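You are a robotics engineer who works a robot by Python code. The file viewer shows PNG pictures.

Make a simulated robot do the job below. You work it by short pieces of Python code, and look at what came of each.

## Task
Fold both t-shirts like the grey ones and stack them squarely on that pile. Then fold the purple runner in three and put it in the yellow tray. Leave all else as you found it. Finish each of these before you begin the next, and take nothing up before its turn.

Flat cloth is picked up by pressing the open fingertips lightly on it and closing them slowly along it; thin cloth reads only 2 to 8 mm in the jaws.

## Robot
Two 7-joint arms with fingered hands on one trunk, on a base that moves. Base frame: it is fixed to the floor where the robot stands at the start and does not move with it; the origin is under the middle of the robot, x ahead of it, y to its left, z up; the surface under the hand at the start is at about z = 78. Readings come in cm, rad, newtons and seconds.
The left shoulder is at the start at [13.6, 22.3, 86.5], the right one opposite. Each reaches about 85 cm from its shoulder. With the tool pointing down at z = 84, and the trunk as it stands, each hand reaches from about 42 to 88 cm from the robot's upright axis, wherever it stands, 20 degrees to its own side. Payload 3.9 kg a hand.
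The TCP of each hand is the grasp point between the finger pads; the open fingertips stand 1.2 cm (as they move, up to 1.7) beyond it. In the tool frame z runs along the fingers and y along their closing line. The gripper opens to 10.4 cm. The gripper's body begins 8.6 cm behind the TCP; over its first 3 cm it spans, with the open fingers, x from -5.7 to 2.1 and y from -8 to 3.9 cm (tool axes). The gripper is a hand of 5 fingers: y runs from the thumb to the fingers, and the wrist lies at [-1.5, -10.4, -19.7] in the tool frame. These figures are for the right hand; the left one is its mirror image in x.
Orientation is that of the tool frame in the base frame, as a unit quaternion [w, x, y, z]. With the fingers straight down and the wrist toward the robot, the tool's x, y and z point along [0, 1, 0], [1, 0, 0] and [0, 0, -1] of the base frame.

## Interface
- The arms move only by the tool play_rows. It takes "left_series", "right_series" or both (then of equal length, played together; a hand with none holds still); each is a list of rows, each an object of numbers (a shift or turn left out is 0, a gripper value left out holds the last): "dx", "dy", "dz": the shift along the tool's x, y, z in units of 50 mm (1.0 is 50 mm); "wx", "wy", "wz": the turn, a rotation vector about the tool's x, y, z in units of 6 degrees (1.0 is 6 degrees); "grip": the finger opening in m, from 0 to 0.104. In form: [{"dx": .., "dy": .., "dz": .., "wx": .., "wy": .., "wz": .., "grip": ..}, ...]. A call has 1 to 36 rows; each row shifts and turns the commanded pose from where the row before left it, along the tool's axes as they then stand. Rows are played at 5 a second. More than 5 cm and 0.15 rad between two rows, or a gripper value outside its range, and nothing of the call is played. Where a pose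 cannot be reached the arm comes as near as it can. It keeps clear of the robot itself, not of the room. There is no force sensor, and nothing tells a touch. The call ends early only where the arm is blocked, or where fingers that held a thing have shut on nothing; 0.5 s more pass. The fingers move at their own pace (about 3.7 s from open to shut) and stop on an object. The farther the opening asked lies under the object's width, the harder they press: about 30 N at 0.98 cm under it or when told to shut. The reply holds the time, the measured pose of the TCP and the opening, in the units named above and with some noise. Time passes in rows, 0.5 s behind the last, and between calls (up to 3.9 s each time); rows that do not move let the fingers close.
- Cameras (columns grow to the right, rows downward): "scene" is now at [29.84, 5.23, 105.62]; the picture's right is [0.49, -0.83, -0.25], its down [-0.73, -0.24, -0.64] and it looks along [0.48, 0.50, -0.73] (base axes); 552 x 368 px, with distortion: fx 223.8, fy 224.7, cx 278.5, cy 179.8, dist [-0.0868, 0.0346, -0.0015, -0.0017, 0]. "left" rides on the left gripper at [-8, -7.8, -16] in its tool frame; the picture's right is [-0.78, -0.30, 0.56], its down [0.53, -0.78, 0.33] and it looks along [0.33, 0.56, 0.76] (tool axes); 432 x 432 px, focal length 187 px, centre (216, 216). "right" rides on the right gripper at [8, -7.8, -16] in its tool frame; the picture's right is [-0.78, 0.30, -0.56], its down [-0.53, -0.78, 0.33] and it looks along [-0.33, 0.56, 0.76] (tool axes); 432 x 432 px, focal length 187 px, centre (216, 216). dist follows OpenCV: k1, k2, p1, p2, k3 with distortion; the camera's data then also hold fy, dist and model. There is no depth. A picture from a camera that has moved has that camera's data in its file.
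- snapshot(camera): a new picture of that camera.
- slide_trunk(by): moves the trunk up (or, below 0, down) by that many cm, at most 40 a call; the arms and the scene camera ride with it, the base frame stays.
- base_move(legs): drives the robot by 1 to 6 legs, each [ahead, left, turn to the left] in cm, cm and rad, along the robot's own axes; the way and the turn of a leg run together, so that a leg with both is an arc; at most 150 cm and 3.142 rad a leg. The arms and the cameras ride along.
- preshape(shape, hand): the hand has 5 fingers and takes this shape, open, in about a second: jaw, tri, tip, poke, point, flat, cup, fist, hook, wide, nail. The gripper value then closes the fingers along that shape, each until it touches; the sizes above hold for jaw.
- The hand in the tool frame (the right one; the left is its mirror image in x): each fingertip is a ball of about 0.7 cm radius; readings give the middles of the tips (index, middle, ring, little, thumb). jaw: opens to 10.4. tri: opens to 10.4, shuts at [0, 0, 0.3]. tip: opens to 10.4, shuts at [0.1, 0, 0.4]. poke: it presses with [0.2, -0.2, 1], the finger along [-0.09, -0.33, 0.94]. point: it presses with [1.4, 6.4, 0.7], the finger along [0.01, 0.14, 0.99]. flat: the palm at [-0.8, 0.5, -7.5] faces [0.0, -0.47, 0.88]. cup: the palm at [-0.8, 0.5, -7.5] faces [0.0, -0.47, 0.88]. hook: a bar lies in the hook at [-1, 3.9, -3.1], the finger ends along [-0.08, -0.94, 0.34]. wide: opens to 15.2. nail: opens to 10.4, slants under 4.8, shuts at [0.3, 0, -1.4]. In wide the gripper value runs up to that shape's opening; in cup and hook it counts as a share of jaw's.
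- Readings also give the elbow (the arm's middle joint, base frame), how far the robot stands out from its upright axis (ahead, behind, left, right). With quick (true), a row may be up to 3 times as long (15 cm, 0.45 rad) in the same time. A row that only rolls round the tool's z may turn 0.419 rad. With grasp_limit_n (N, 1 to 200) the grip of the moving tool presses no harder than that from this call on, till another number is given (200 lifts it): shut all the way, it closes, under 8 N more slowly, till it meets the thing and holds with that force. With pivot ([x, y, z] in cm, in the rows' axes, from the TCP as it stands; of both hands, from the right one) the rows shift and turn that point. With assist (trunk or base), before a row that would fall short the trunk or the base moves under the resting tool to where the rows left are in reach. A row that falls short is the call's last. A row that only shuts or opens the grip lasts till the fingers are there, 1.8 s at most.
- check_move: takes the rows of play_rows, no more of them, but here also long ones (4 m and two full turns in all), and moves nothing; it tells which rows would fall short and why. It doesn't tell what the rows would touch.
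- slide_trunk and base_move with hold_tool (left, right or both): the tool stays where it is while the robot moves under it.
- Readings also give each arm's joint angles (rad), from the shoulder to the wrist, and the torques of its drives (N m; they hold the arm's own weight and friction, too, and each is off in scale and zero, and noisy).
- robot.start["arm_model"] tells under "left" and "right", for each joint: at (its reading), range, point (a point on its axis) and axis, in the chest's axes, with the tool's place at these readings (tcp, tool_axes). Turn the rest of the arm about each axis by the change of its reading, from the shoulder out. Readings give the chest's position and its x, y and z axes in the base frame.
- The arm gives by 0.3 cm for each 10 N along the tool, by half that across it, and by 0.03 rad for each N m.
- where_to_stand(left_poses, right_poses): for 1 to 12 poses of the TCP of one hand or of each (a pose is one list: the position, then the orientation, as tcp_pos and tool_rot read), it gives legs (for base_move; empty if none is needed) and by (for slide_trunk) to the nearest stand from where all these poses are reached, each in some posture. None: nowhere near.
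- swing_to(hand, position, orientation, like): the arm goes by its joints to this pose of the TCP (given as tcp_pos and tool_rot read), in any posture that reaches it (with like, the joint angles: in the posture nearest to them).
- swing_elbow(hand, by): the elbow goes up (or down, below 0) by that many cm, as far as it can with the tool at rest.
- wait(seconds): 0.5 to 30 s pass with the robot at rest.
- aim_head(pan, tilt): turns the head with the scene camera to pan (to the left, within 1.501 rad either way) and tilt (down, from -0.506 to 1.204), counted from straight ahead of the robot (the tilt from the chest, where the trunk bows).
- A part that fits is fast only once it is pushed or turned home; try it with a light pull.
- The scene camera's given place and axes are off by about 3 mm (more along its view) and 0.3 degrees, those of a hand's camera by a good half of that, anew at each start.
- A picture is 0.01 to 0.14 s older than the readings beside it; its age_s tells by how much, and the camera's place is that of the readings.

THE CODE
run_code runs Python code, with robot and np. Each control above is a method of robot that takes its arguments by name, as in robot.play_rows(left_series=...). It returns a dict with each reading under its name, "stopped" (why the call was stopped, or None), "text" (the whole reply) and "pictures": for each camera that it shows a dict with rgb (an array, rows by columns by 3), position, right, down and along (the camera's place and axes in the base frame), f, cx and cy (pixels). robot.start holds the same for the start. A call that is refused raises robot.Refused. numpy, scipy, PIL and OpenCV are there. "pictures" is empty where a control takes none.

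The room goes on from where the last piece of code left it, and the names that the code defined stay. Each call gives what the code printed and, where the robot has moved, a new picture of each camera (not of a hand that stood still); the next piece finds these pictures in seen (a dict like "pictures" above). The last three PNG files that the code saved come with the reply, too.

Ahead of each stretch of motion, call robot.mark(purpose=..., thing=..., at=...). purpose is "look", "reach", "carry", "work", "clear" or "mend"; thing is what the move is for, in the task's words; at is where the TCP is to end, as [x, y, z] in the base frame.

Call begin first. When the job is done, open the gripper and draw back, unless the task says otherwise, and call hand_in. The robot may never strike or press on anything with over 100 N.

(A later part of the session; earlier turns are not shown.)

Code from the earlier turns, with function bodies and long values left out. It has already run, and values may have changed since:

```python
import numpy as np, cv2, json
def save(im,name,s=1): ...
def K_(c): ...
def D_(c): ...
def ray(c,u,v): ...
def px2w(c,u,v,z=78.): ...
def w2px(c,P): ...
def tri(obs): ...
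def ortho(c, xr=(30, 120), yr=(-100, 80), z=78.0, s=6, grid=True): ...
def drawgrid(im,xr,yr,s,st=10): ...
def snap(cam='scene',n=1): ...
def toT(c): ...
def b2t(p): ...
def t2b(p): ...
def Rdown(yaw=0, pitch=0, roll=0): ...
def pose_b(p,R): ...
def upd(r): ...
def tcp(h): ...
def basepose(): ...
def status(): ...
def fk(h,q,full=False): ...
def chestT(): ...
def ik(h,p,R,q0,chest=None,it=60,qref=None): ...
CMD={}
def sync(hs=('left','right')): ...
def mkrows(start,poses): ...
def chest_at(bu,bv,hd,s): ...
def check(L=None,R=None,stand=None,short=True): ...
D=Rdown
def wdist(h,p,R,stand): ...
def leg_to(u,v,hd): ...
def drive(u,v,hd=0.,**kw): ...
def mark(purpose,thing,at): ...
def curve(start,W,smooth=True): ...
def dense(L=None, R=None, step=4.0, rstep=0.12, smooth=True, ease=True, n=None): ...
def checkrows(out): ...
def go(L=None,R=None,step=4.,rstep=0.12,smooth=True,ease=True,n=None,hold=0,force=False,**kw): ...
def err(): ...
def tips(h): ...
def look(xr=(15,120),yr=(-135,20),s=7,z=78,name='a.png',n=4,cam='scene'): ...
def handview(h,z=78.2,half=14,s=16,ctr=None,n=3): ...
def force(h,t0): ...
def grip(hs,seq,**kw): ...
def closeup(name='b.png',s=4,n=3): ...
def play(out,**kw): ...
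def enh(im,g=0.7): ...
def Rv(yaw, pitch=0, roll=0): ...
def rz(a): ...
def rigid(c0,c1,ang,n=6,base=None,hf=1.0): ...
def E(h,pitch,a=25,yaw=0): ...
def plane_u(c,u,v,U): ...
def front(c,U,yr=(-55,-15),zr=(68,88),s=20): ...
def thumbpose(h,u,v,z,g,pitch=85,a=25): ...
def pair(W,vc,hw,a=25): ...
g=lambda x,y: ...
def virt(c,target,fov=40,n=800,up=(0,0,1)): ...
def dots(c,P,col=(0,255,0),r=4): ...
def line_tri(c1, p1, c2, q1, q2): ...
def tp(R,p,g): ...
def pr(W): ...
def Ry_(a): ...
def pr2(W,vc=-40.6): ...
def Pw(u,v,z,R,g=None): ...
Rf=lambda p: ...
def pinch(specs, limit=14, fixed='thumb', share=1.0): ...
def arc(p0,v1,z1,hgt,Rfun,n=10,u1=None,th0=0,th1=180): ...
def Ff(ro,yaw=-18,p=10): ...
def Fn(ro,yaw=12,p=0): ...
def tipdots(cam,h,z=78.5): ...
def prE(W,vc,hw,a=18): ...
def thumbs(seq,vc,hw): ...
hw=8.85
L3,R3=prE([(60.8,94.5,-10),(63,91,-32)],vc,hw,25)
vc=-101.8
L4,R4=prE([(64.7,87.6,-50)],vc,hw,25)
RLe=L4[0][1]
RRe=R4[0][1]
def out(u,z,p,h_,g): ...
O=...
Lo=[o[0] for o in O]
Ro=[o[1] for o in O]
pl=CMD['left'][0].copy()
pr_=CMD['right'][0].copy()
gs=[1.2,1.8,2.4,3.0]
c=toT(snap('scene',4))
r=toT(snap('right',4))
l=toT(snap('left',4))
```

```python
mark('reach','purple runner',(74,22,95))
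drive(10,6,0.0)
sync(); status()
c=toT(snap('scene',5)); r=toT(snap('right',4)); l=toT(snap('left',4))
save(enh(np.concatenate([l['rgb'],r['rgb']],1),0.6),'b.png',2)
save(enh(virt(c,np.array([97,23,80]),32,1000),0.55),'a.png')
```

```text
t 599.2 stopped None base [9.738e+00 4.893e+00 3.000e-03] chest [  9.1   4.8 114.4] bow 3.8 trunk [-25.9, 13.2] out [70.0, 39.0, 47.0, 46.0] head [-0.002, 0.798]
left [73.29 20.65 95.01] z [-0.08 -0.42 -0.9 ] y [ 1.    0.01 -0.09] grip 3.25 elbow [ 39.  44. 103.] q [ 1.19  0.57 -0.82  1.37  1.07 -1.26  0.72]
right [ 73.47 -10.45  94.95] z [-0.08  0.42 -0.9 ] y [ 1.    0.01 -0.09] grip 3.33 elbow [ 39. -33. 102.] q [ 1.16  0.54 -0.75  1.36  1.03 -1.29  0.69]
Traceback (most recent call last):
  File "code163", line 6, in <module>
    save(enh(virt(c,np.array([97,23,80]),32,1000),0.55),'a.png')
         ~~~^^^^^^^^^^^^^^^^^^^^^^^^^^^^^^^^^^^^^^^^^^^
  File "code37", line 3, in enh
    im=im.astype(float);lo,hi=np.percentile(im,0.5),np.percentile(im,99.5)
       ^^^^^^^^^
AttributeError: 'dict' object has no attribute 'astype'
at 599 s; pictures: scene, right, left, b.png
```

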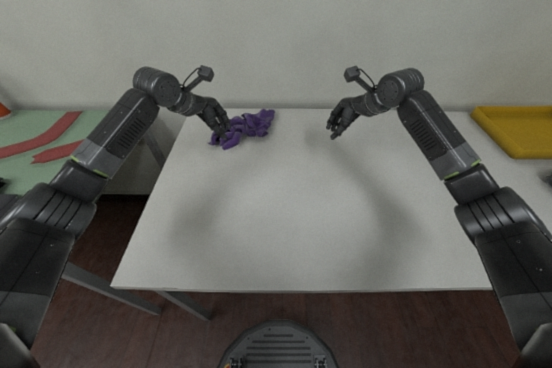

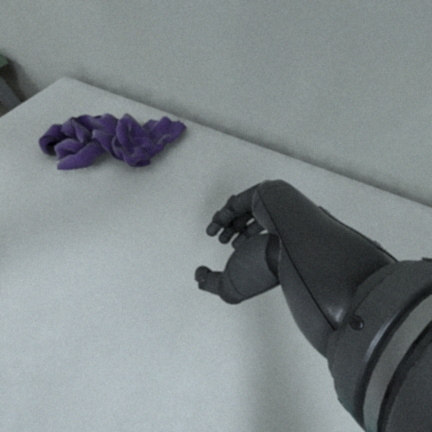

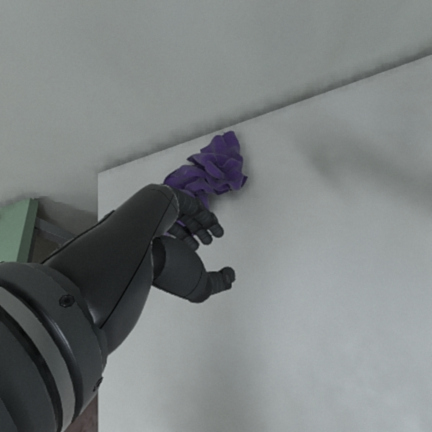

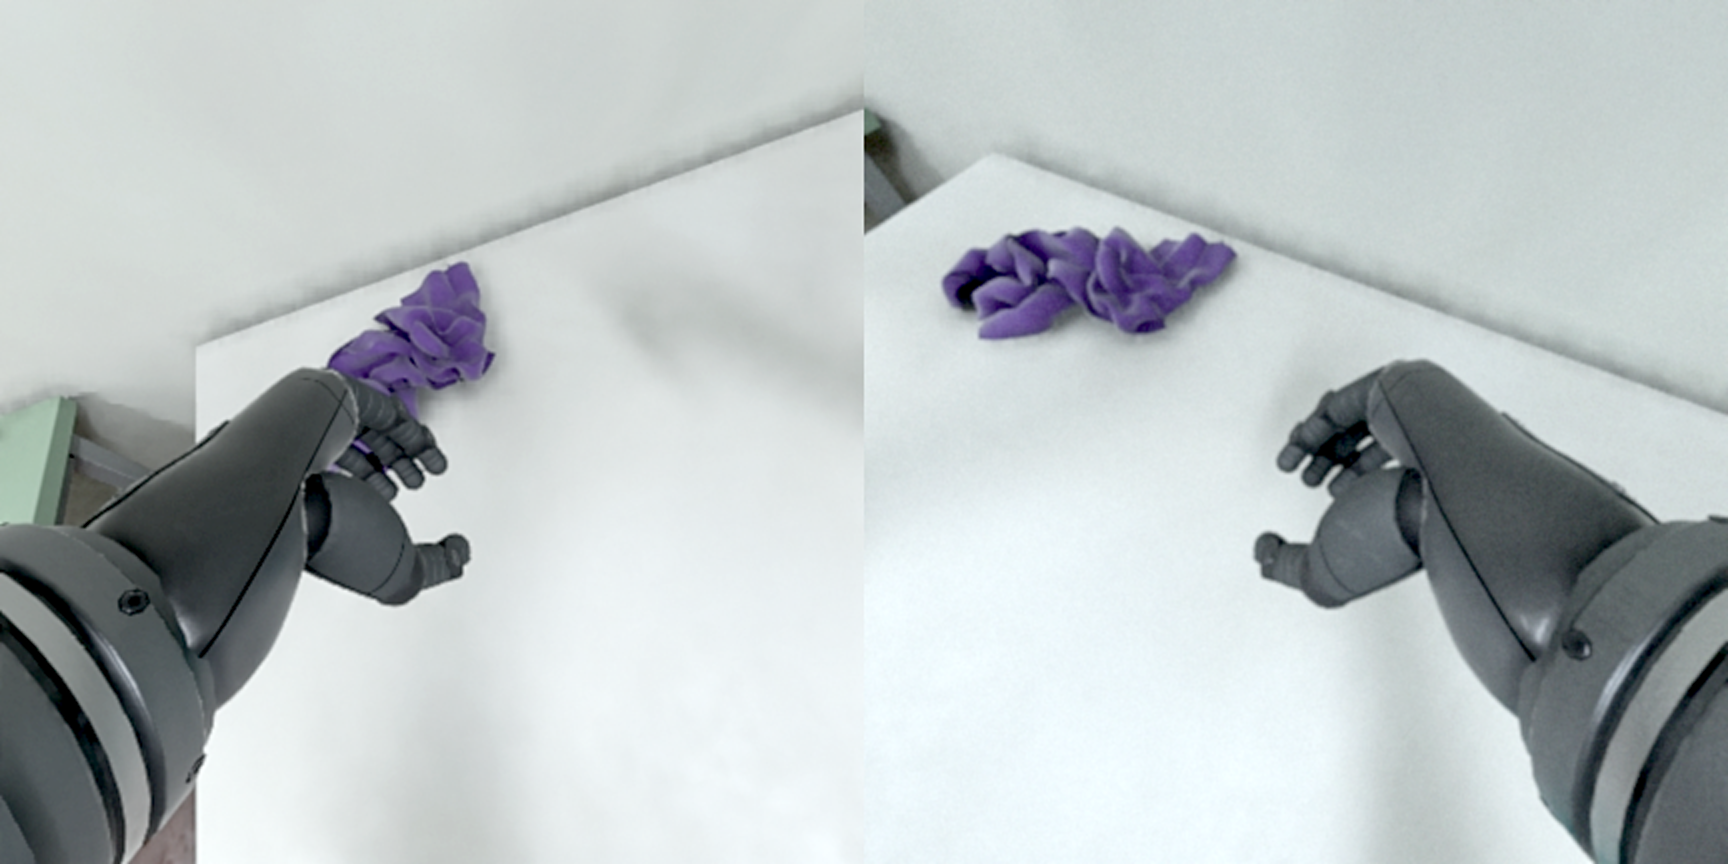

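```python
c=toT(snap('scene',10)); r=toT(snap('right',10)); l=toT(snap('left',8))
def zoom(cam,box,s,g=0.6):
    x0,y0,x1,y1=box; im=cam['rgb'][y0:y1,x0:x1].astype(float)
    import cv2
    im=cv2.resize(im,None,fx=s,fy=s,interpolation=cv2.INTER_LANCZOS4)
    im=np.clip(im/np.percentile(im,60+35),0,1)**g*255
    return im.astype(np.uint8)
save(zoom(r,(28,100,198,180),9),'a.png')
save(zoom(c,(200,100,285,158),14),'b.png')
save(zoom(l,(150,120,260,245),9),'c.png')
print(px2w(r,57,168,78.4), px2w(r,186,127,78.5), px2w(r,39,142,79))
```

```text
[83.97336515 25.79865598 78.4       ] [109.31397195   7.27768156  78.5       ] [88.0626499  32.96502642 79.        ]
at 599 s; pictures: a.png, b.png, c.png
```

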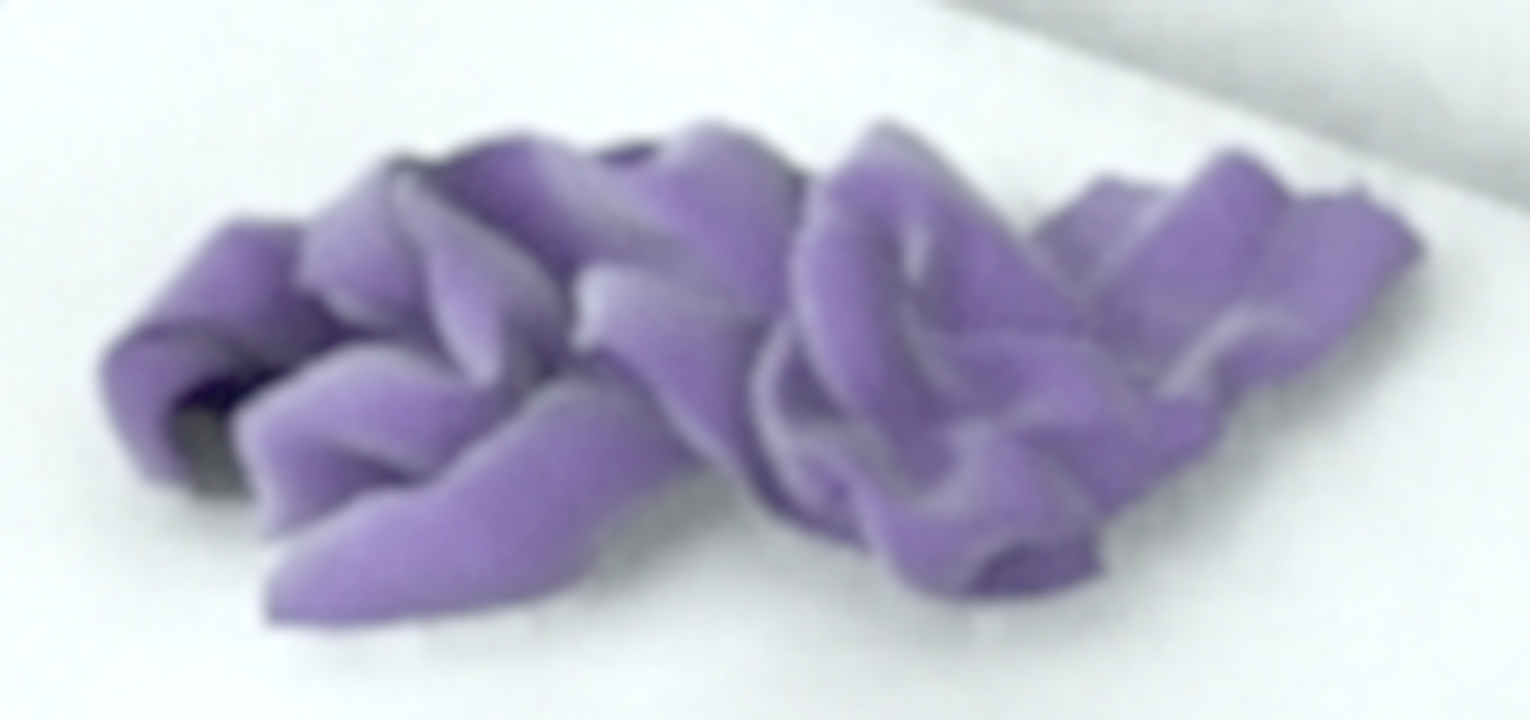

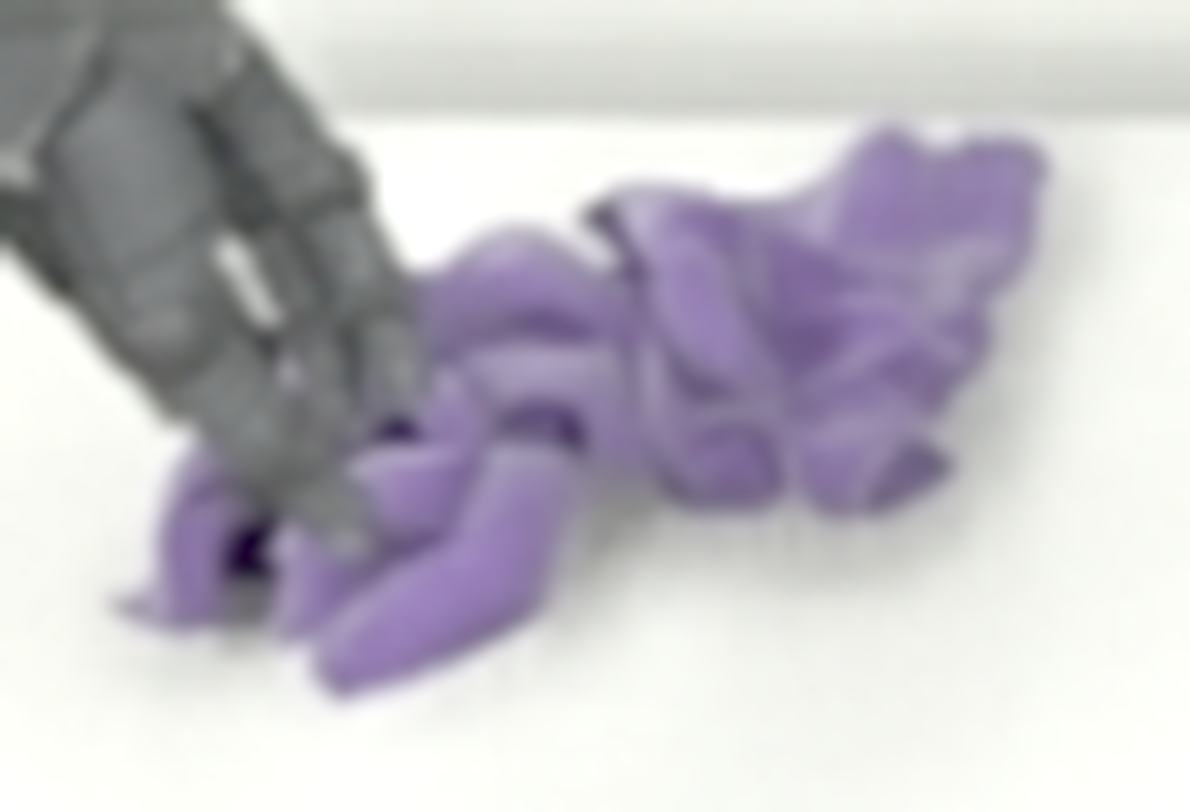

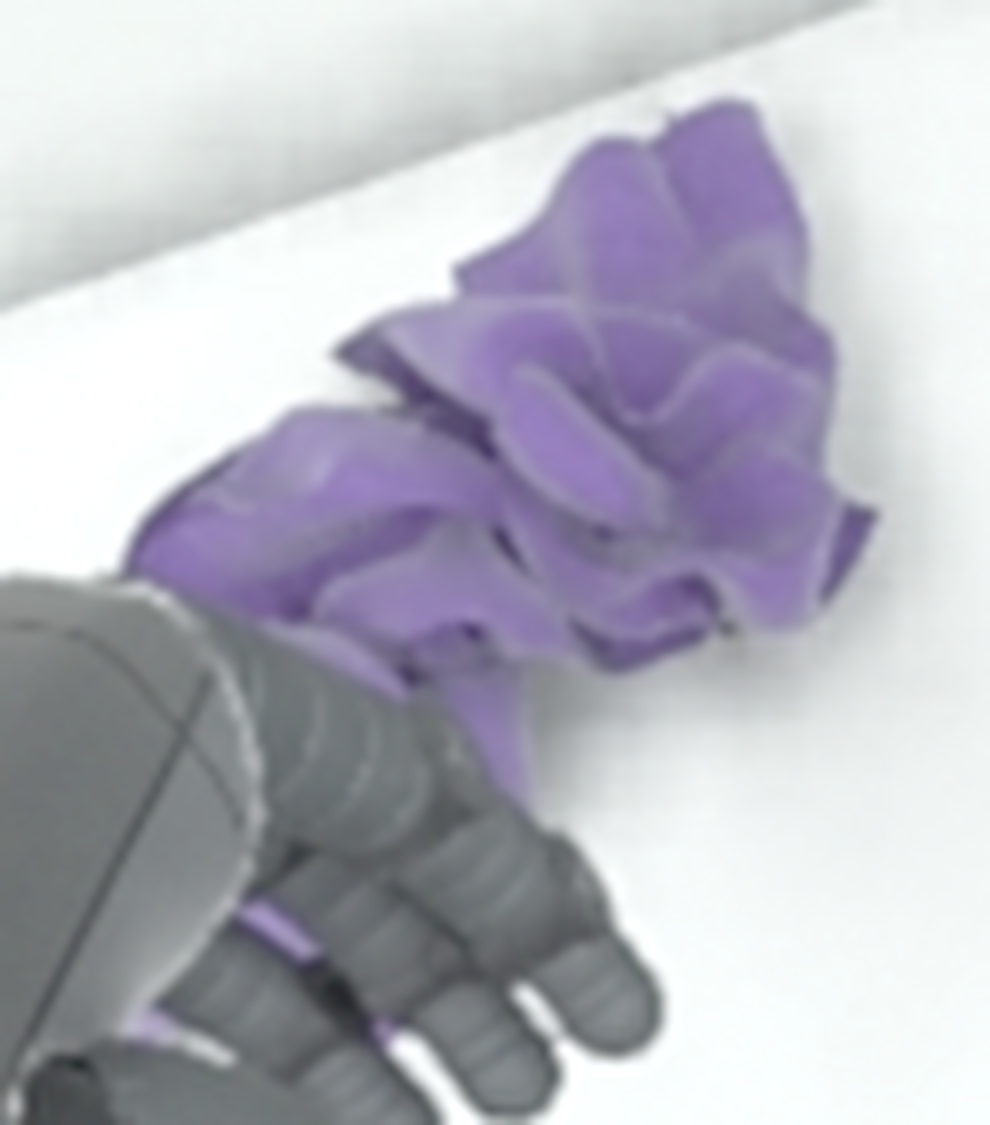

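```python
print(px2w(c,200+112/14,100+603/14,78.3), px2w(c,200+340/14,100+695/14,78.3))
Lw=[Pw(80,33,89,D(0,0),3.0),Pw(86,34,79.1,D(0,0))]
for st in [(14,8,0,17),(15,8,0,16),(15,10,0,15)]:
    print(st,check(Lw,None,stand=st)[:200])
```

```text
[87.65775282 32.51245617 78.3       ] [83.82357252 25.46049287 78.3       ]
(14, 8, 0, 17) every row is in reach
(15, 8, 0, 16) every row is in reach
(15, 10, 0, 15) every row is in reach
at 599 s; pictures: scene
```

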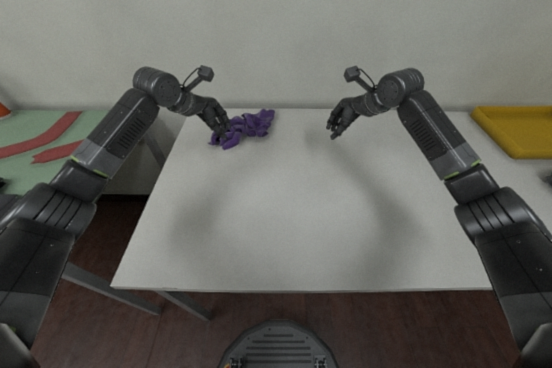

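```python
mark('reach','purple runner',(87,32.5,79.1))
drive(15,7.5,0.0); sync()
r_=robot.slide_trunk(by=-8); upd(r_); sync()
go([Pw(81,31,89,E('left',0,10,0),3.0),Pw(83.5,37,87.5,D(0,0),3.0)],[Pw(76,0,89,D(10,0)@Ry_(15),3.0),Pw(74,6,90,D(22,0)@Ry_(5),3.0)],step=4)
status()
c=toT(snap('scene',8)); r=toT(snap('right',8)); l=toT(snap('left',8))
save(zoom(l,(170,90,370,270),6),'a.png')
save(zoom(r,(0,70,200,220),6),'b.png')
save(zoom(c,(170,60,300,150),9),'c.png')
```

```text
t 605.0 stopped None base [1.5083e+01 7.4180e+00 1.0000e-03] chest [ 17.2   7.6 106.1] bow 9.4 trunk [-17.9, 21.2] out [74.0, 42.0, 47.0, 36.0] head [-0.002, 0.798]
left [83.64 36.93 87.31] z [-0.01  0.   -1.  ] y [ 1.   -0.   -0.01] grip 3.11 elbow [47. 47. 95.] q [ 1.28  0.58 -0.65  1.28  0.74 -1.43  0.33]
right [74.09  6.06 89.83] z [-0.04  0.08 -1.  ] y [ 0.93  0.37 -0.  ] grip 2.9 elbow [ 50. -21.  93.] q [ 1.28  0.24 -0.78  1.6   0.75 -1.61  0.56]
at 605 s; pictures: scene, right, left, a.png, b.png, c.png
```

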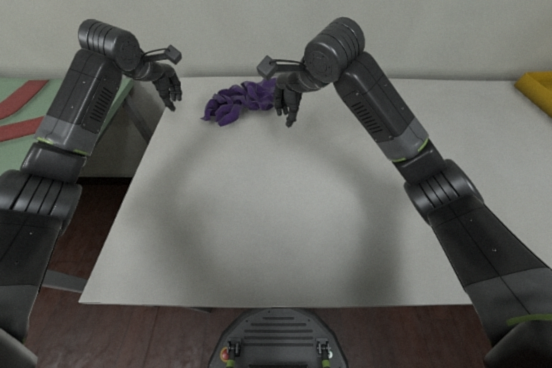

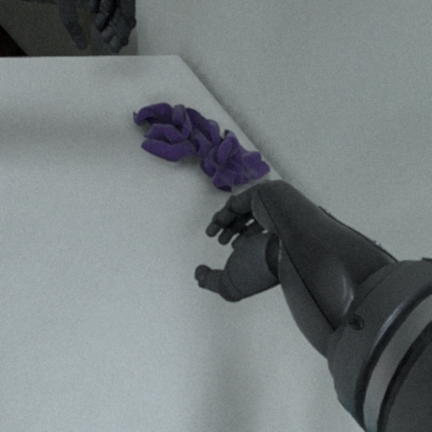

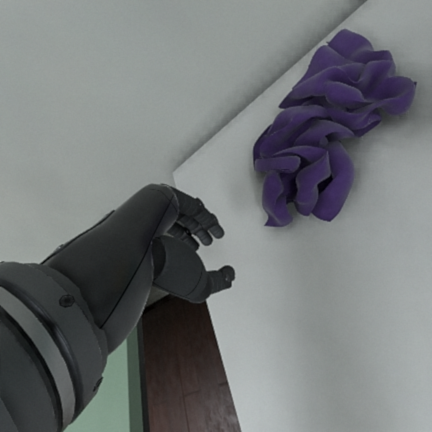

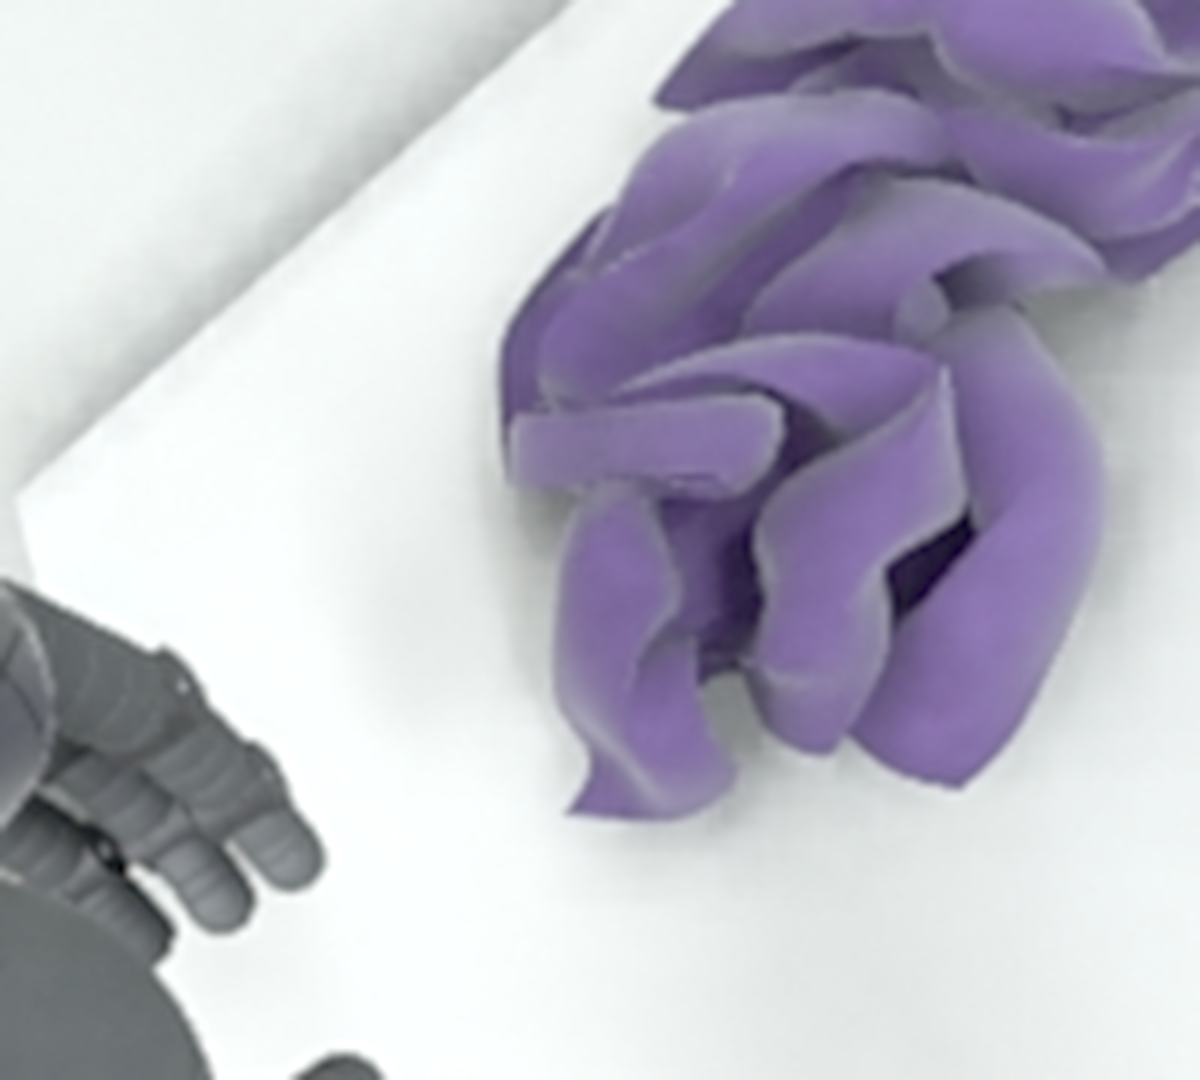

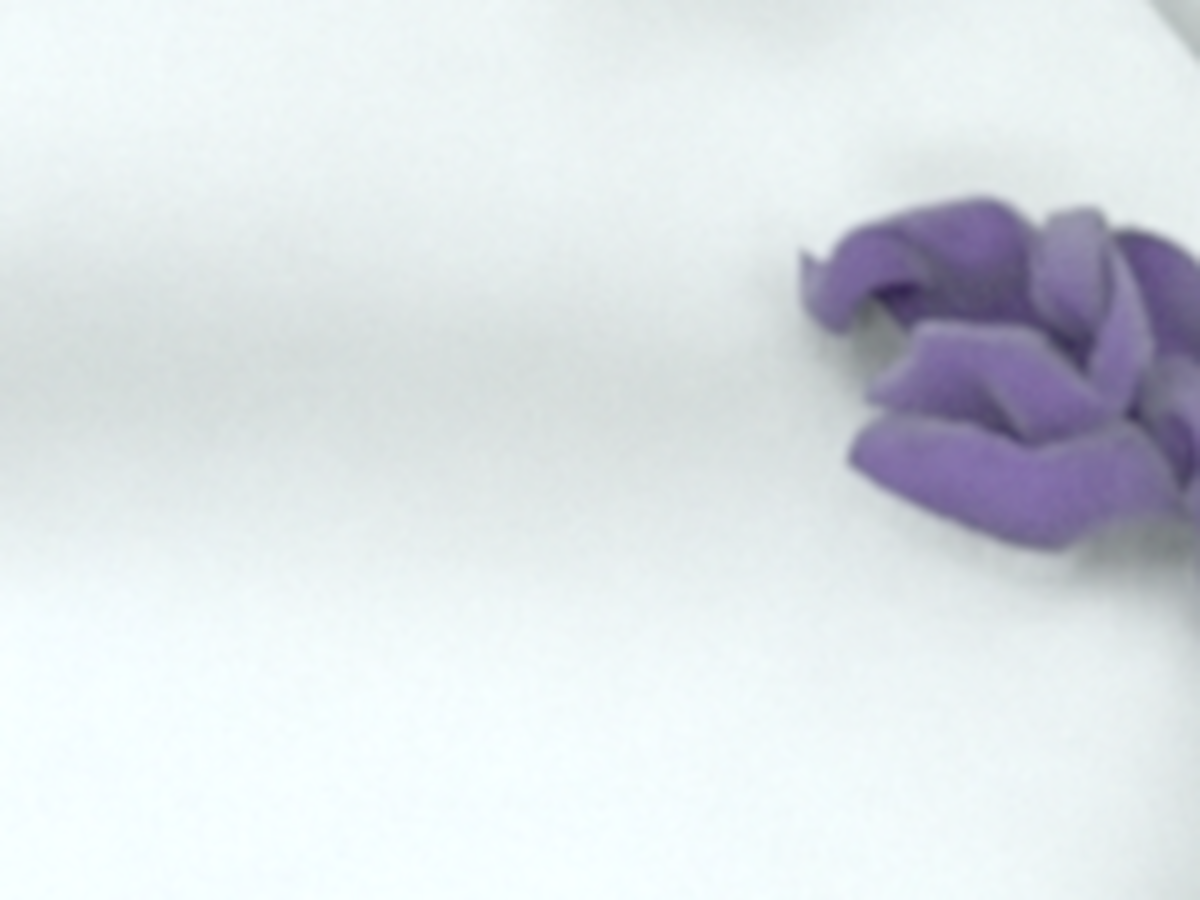

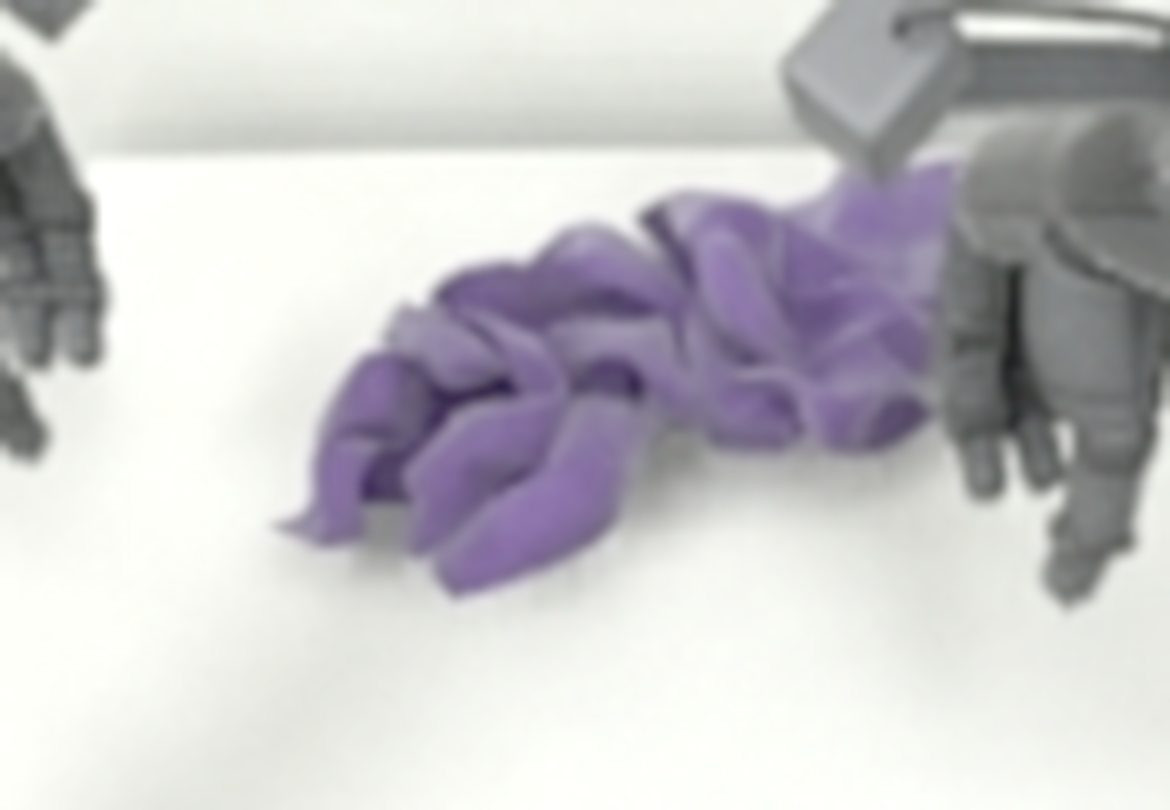

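```python
Z=lambda box,s,x,y:(box[0]+x/s-0.5+0.5/s,box[1]+y/s-0.5+0.5/s)
lb=(170,90);rb=(0,70);cb=(170,60)
def T3(lp=None,rp=None,cp=None):
    o=[]
    if lp:o.append((l,*Z(lb,6,*lp)))
    if rp:o.append((r,*Z(rb,6,*rp)))
    if cp:o.append((c,*Z(cb,9,*cp)))
    P,e=tri(o); return np.round(P,1),np.round(np.abs(e).max(),1)
print('B',T3((566,813),(801,250),(272,527)))
print('A',T3((960,789),(848,460),(456,598)))
print('ridge2 foot',T3((830,752),(866,400),(420,556)))
print('ridge1 foot',T3((690,815),(838,332),(345,546)))
print('ridge1 top end',T3((735,770),(850,240),(335,445)))
print('ridge3 knee',T3((1100,490),(1060,548),(615,520)))
save(enh(np.array(ortho(l,(80,100),(20,40),78.5,45)),0.6),'a.png')
```

```text
B (array([87.9, 33.1, 78.1]), np.float64(0.4))
A (array([83.9, 25.9, 78.2]), np.float64(0.8))
ridge2 foot (array([85.8, 27.5, 78.4]), np.float64(1.0))
ridge1 foot (array([86.8, 30.4, 78. ]), np.float64(3.6))
ridge1 top end (array([84.8, 28.9, 83.6]), np.float64(5.3))
ridge3 knee (array([87.7, 20.6, 78.5]), np.float64(0.5))
at 605 s; pictures: a.png
```

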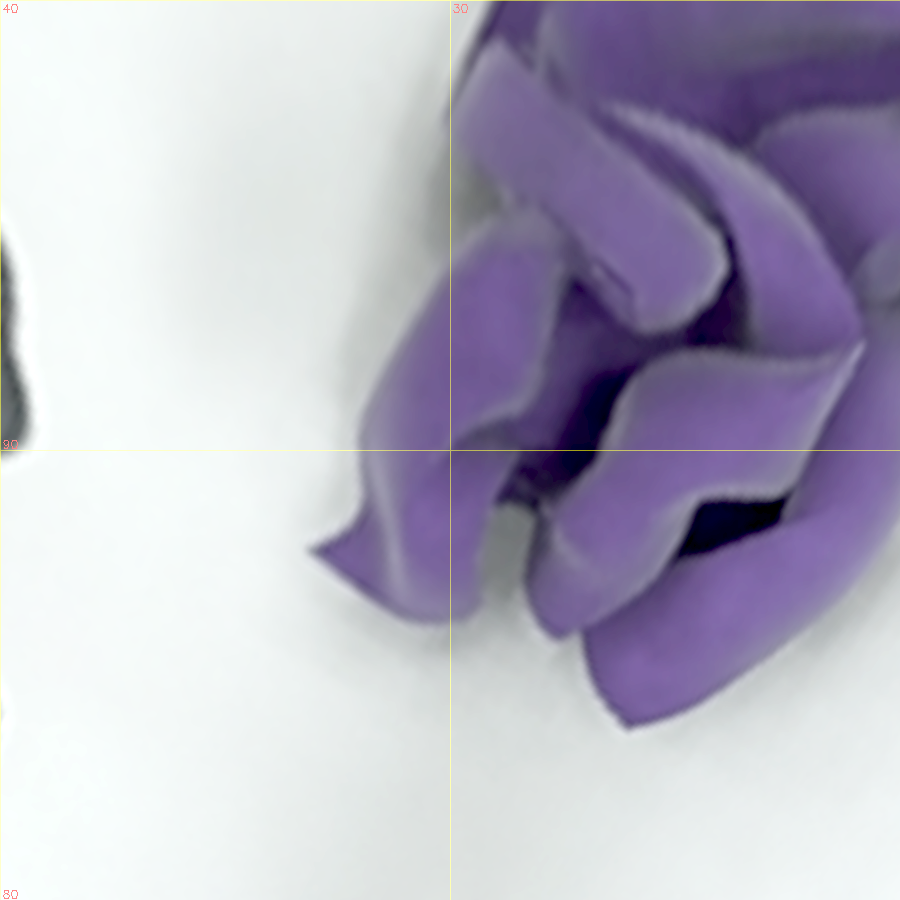

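```python
RLp=D(-20,0); pL=np.array([88.0,31.9,79.05])
go([(pL+[-1.2,1.5,6],RLp,3.8),(pL+[0,0,2.5],RLp,3.8)],None,step=2.5)
go([(pL,RLp,3.8)],None,step=0.9)
err()
l=toT(snap('left',3)); a=zoom(l,(150,150,320,320),5)
pinch({'left':(pL,RLp,3.8)},fixed=None,limit=12)
status()
l=toT(snap('left',3)); b=zoom(l,(150,150,320,320),5)
save(np.concatenate([a,b],1),'a.png')
```

```text
left meas [88.19 31.79 79.19] meas-cmd [ 0.19 -0.11  0.14] rot 0.004 grip 3.92
right meas [74.06  6.02 89.83] meas-cmd [ 0.06  0.02 -0.17] rot 0.005 grip 2.9
t 611.3 stopped None base [1.5083e+01 7.4180e+00 1.0000e-03] chest [ 17.2   7.5 106.1] bow 9.4 trunk [-17.9, 21.2] out [78.0, 42.0, 41.0, 36.0] head [-0.002, 0.798]
left [88.22 31.72 79.16] z [ 0.01 -0.   -1.  ] y [ 0.94 -0.34  0.01] grip 0.88 elbow [49. 41. 94.] q [ 1.28  0.4  -0.66  0.9   0.88 -1.15 -0.16]
right [74.06  6.02 89.85] z [-0.04  0.08 -1.  ] y [ 0.93  0.37 -0.  ] grip 2.9 elbow [ 50. -21.  93.] q [ 1.28  0.24 -0.78  1.6   0.75 -1.6   0.56]
at 611 s; pictures: scene, left, a.png
```

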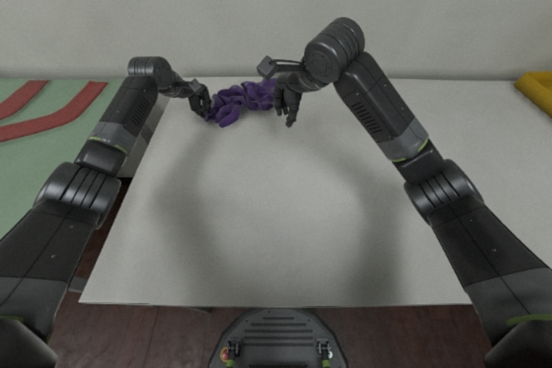

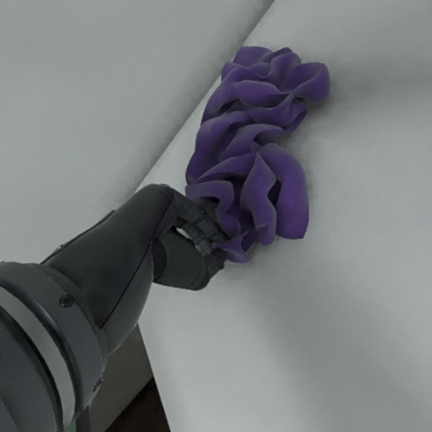

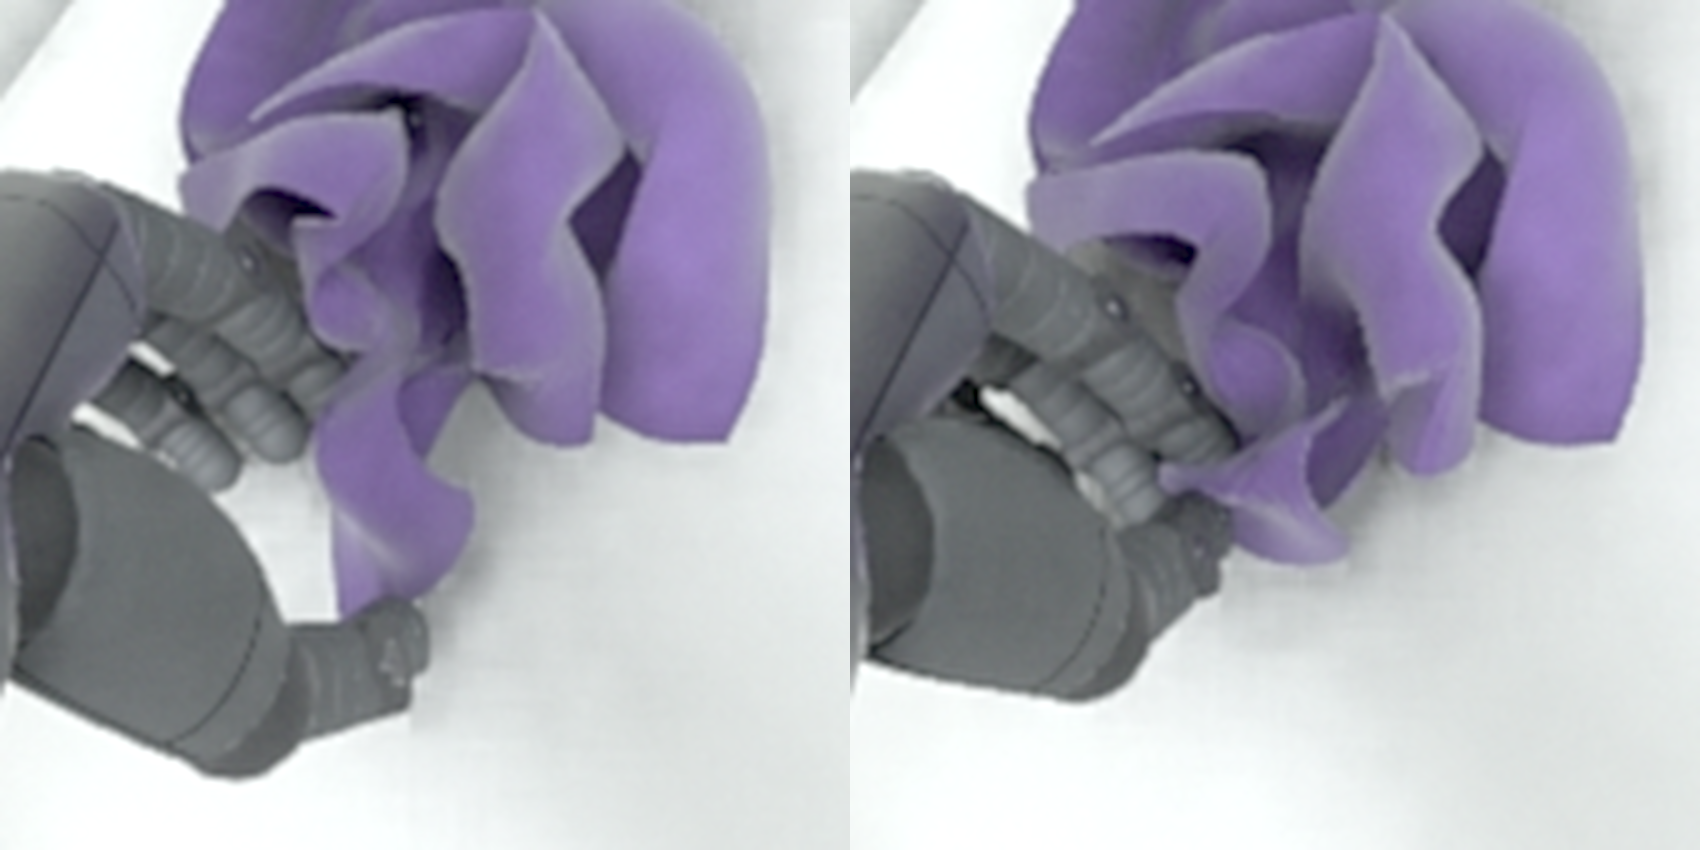

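```python
grip(('left',),[0],grasp_limit_n=12)
mark('work','purple runner',(74,37,81))
go([Pw(86.5,32.6,80.6,RLp),Pw(80,35.5,81.5,D(-18,0)),Pw(74,37.5,81.5,D(-15,0))],None,step=1.8)
status()
c=toT(snap('scene',5)); l=toT(snap('left',5)); r=toT(snap('right',5))
save(zoom(l,(130,60,390,320),4),'a.png')
save(zoom(c,(160,60,300,170),8),'c.png')
```

```text
t 614.4 stopped None base [ 1.5083e+01  7.4180e+00 -1.0000e-03] chest [ 17.2   7.6 106.2] bow 9.3 trunk [-17.9, 21.2] out [65.0, 42.0, 54.0, 36.0] head [-0.002, 0.798]
left [74.14 37.49 81.34] z [ 0.  0. -1.] y [ 0.97 -0.26  0.  ] grip 0.8 elbow [38. 53. 90.] q [ 0.95  0.82 -0.55  1.68  0.93 -1.33  0.21]
right [74.09  6.06 89.87] z [-0.04  0.08 -1.  ] y [ 0.93  0.37 -0.  ] grip 2.9 elbow [ 50. -21.  93.] q [ 1.28  0.24 -0.78  1.6   0.75 -1.6   0.55]
at 614 s; pictures: scene, left, a.png, c.png
```

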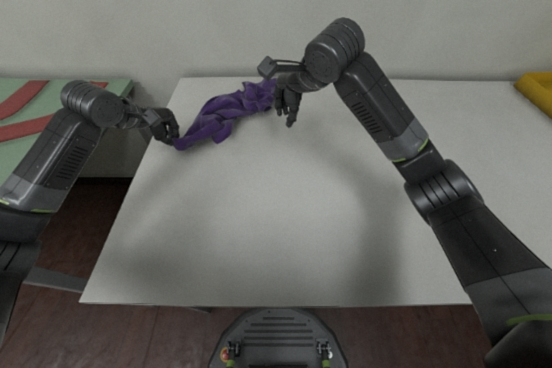

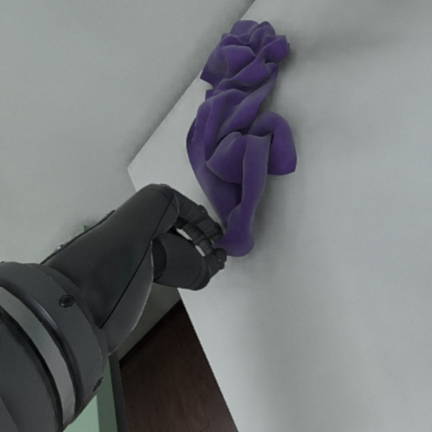

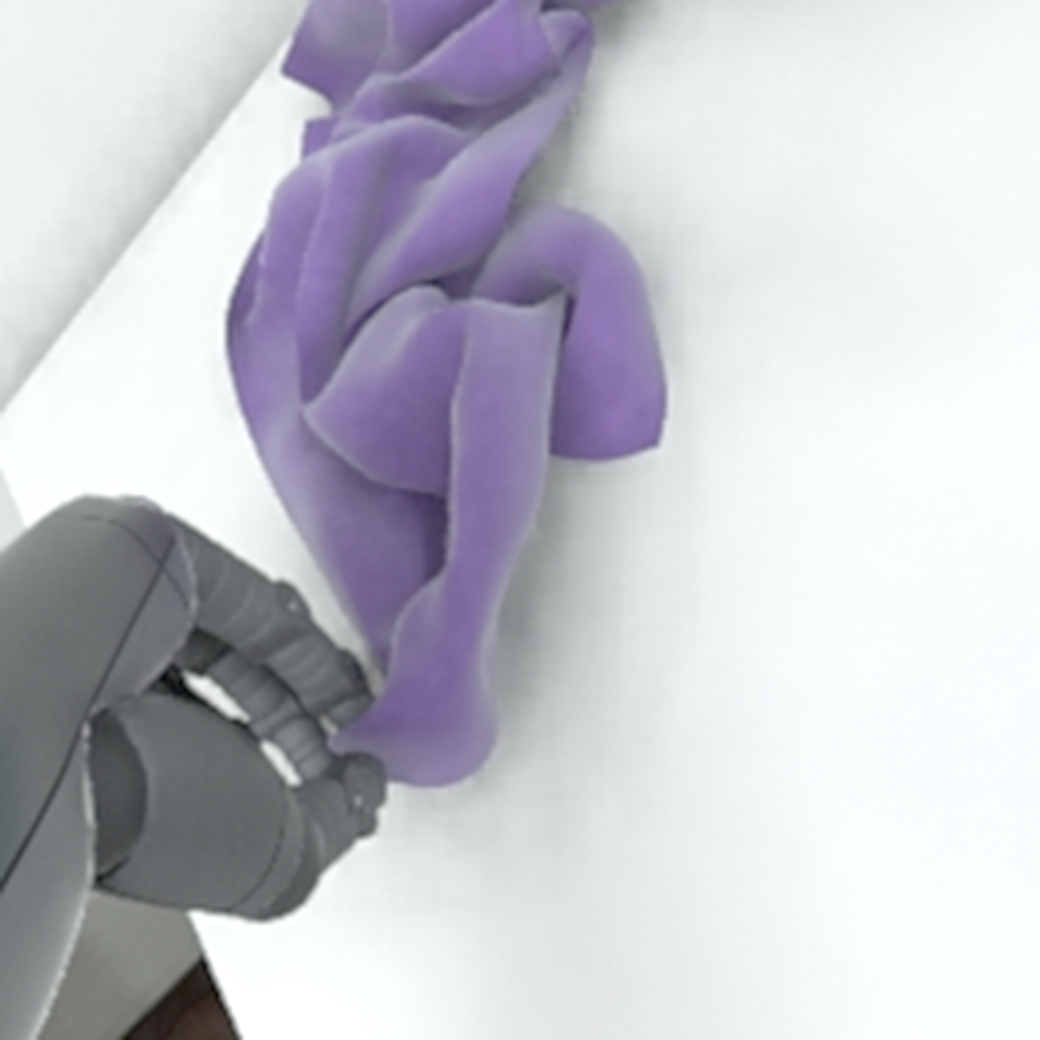

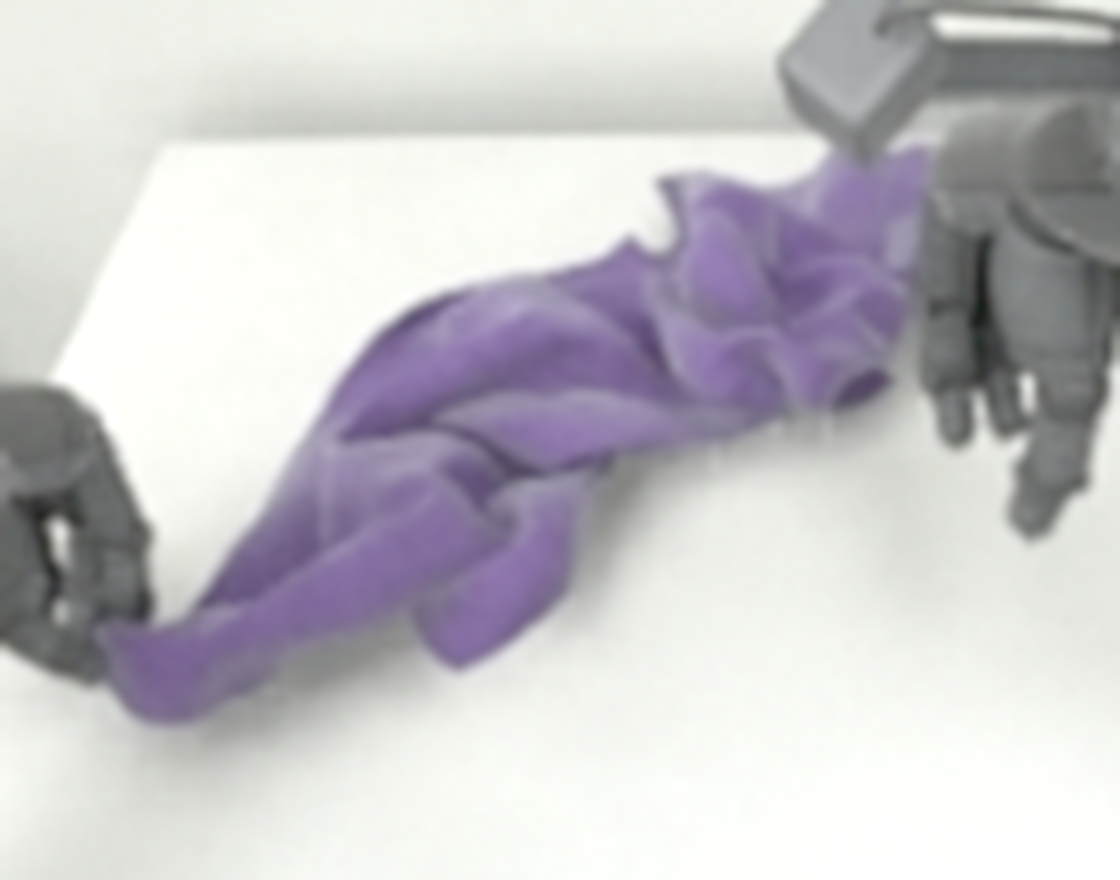

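```python
P,e=tri([(l,130+658/4,60+445/4),(c,160+459/8,60+669/8)]); print(P,e)
print(tri([(l,130+665/4,60+380/4),(c,160+570/8,60+590/8)]))
a=np.array(ortho(l,(68,92),(16,40),78.5,36)); b=np.array(ortho(r,(68,92),(16,40),78.5,36))
save(enh(np.concatenate([a,b],1),0.6),'a.png')
```

```text
[76.84794664 25.657097   77.69660183] [array([-0.4, -0.9]), array([-0.1,  0.4])]
(array([80.60848888, 22.66827356, 76.38673343]), [array([ -4.3, -10.1]), array([-1.6,  4.3])])
at 614 s; pictures: a.png
```

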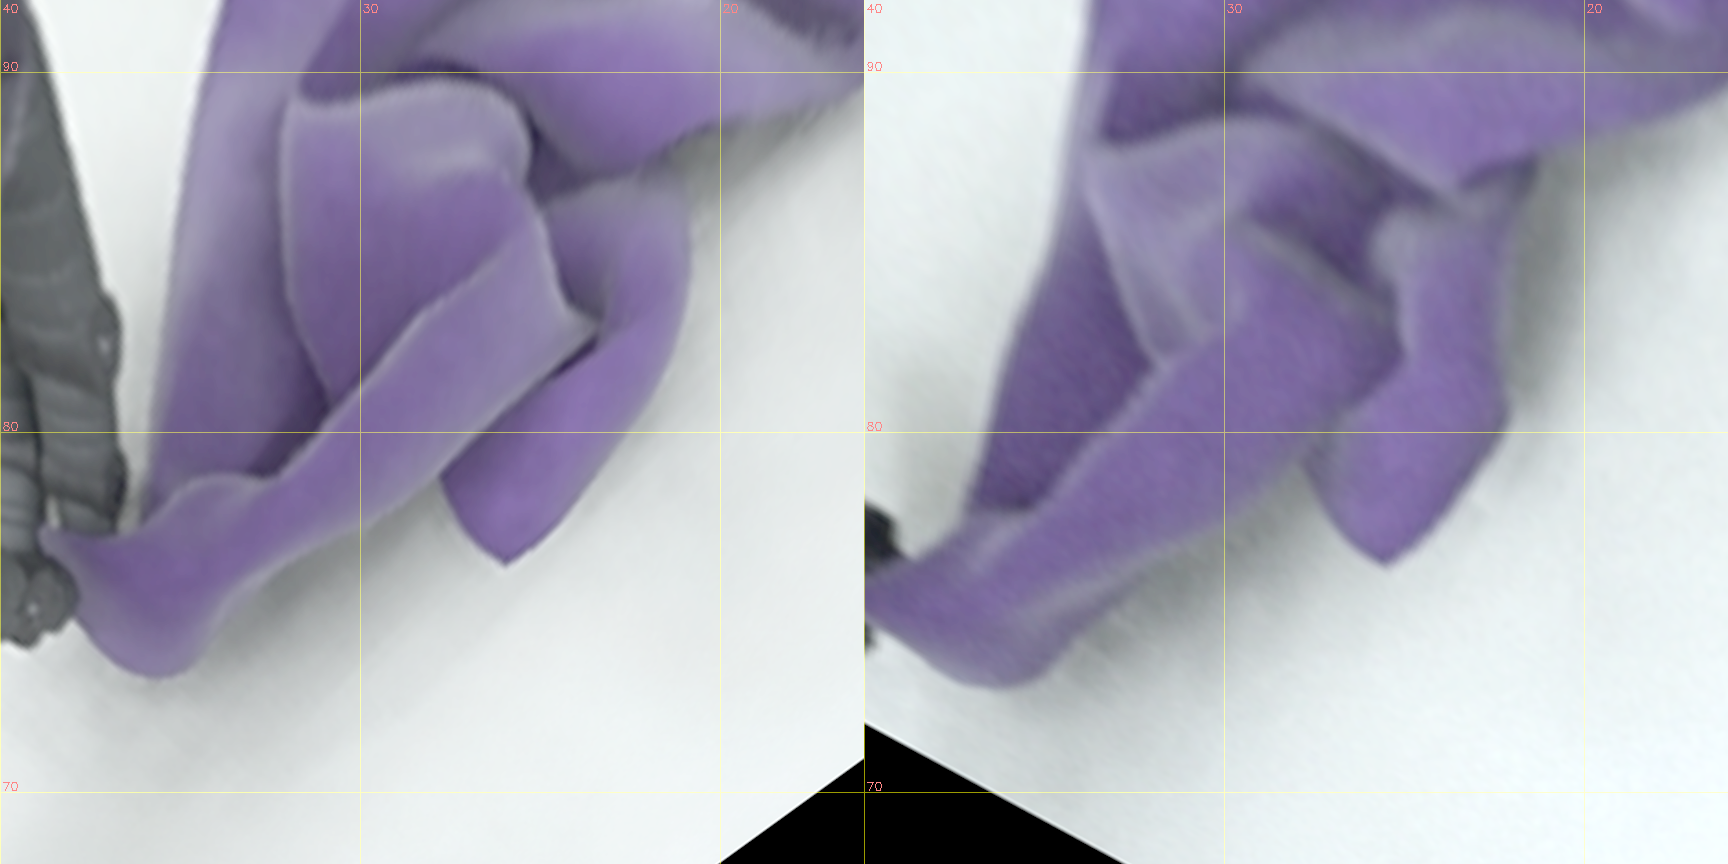

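```python
mark('reach','purple runner',(77.8,24.8,79.1))
RRp=D(25,0); pR=np.array([77.8,24.8,79.05])
RL2=D(-42,0)@Ry_(-10)
Lw=[Pw(74,37.6,81.5,D(-30,0)@Ry_(-5)),Pw(74,37.8,81.5,RL2)]
Rw=[Pw(75.5,18,87,RRp,3.2),(pR+[0,0,3],RRp,3.2)]
print(check(Lw+[Lw[-1]],Rw+[(pR,RRp)]))
go(Lw,Rw,step=3)
status()
l=toT(snap('left',3)); r=toT(snap('right',3))
save(tipdots(r,'right',78.4)[500:1400,300:1200],'a.png')
```

```text
every row is in reach
t 616.8 stopped None base [ 1.5083e+01  7.4180e+00 -1.0000e-03] chest [ 17.2   7.7 106.2] bow 9.3 trunk [-17.9, 21.2] out [69.0, 42.0, 52.0, 28.0] head [-0.002, 0.798]
left [74.18 37.8  81.27] z [-0.12 -0.13 -0.98] y [ 0.74 -0.67  0.  ] grip 0.77 elbow [41. 52. 92.] q [ 1.05  0.76 -0.51  1.32  1.39 -1.43 -0.45]
right [77.9  24.88 81.94] z [-0.  0. -1.] y [ 0.9   0.43 -0.  ] grip 3.11 elbow [ 52.  -6. 100.] q [ 1.55 -0.2  -1.36  0.88  0.88 -1.12  0.69]
at 617 s; pictures: scene, right, left, a.png
```

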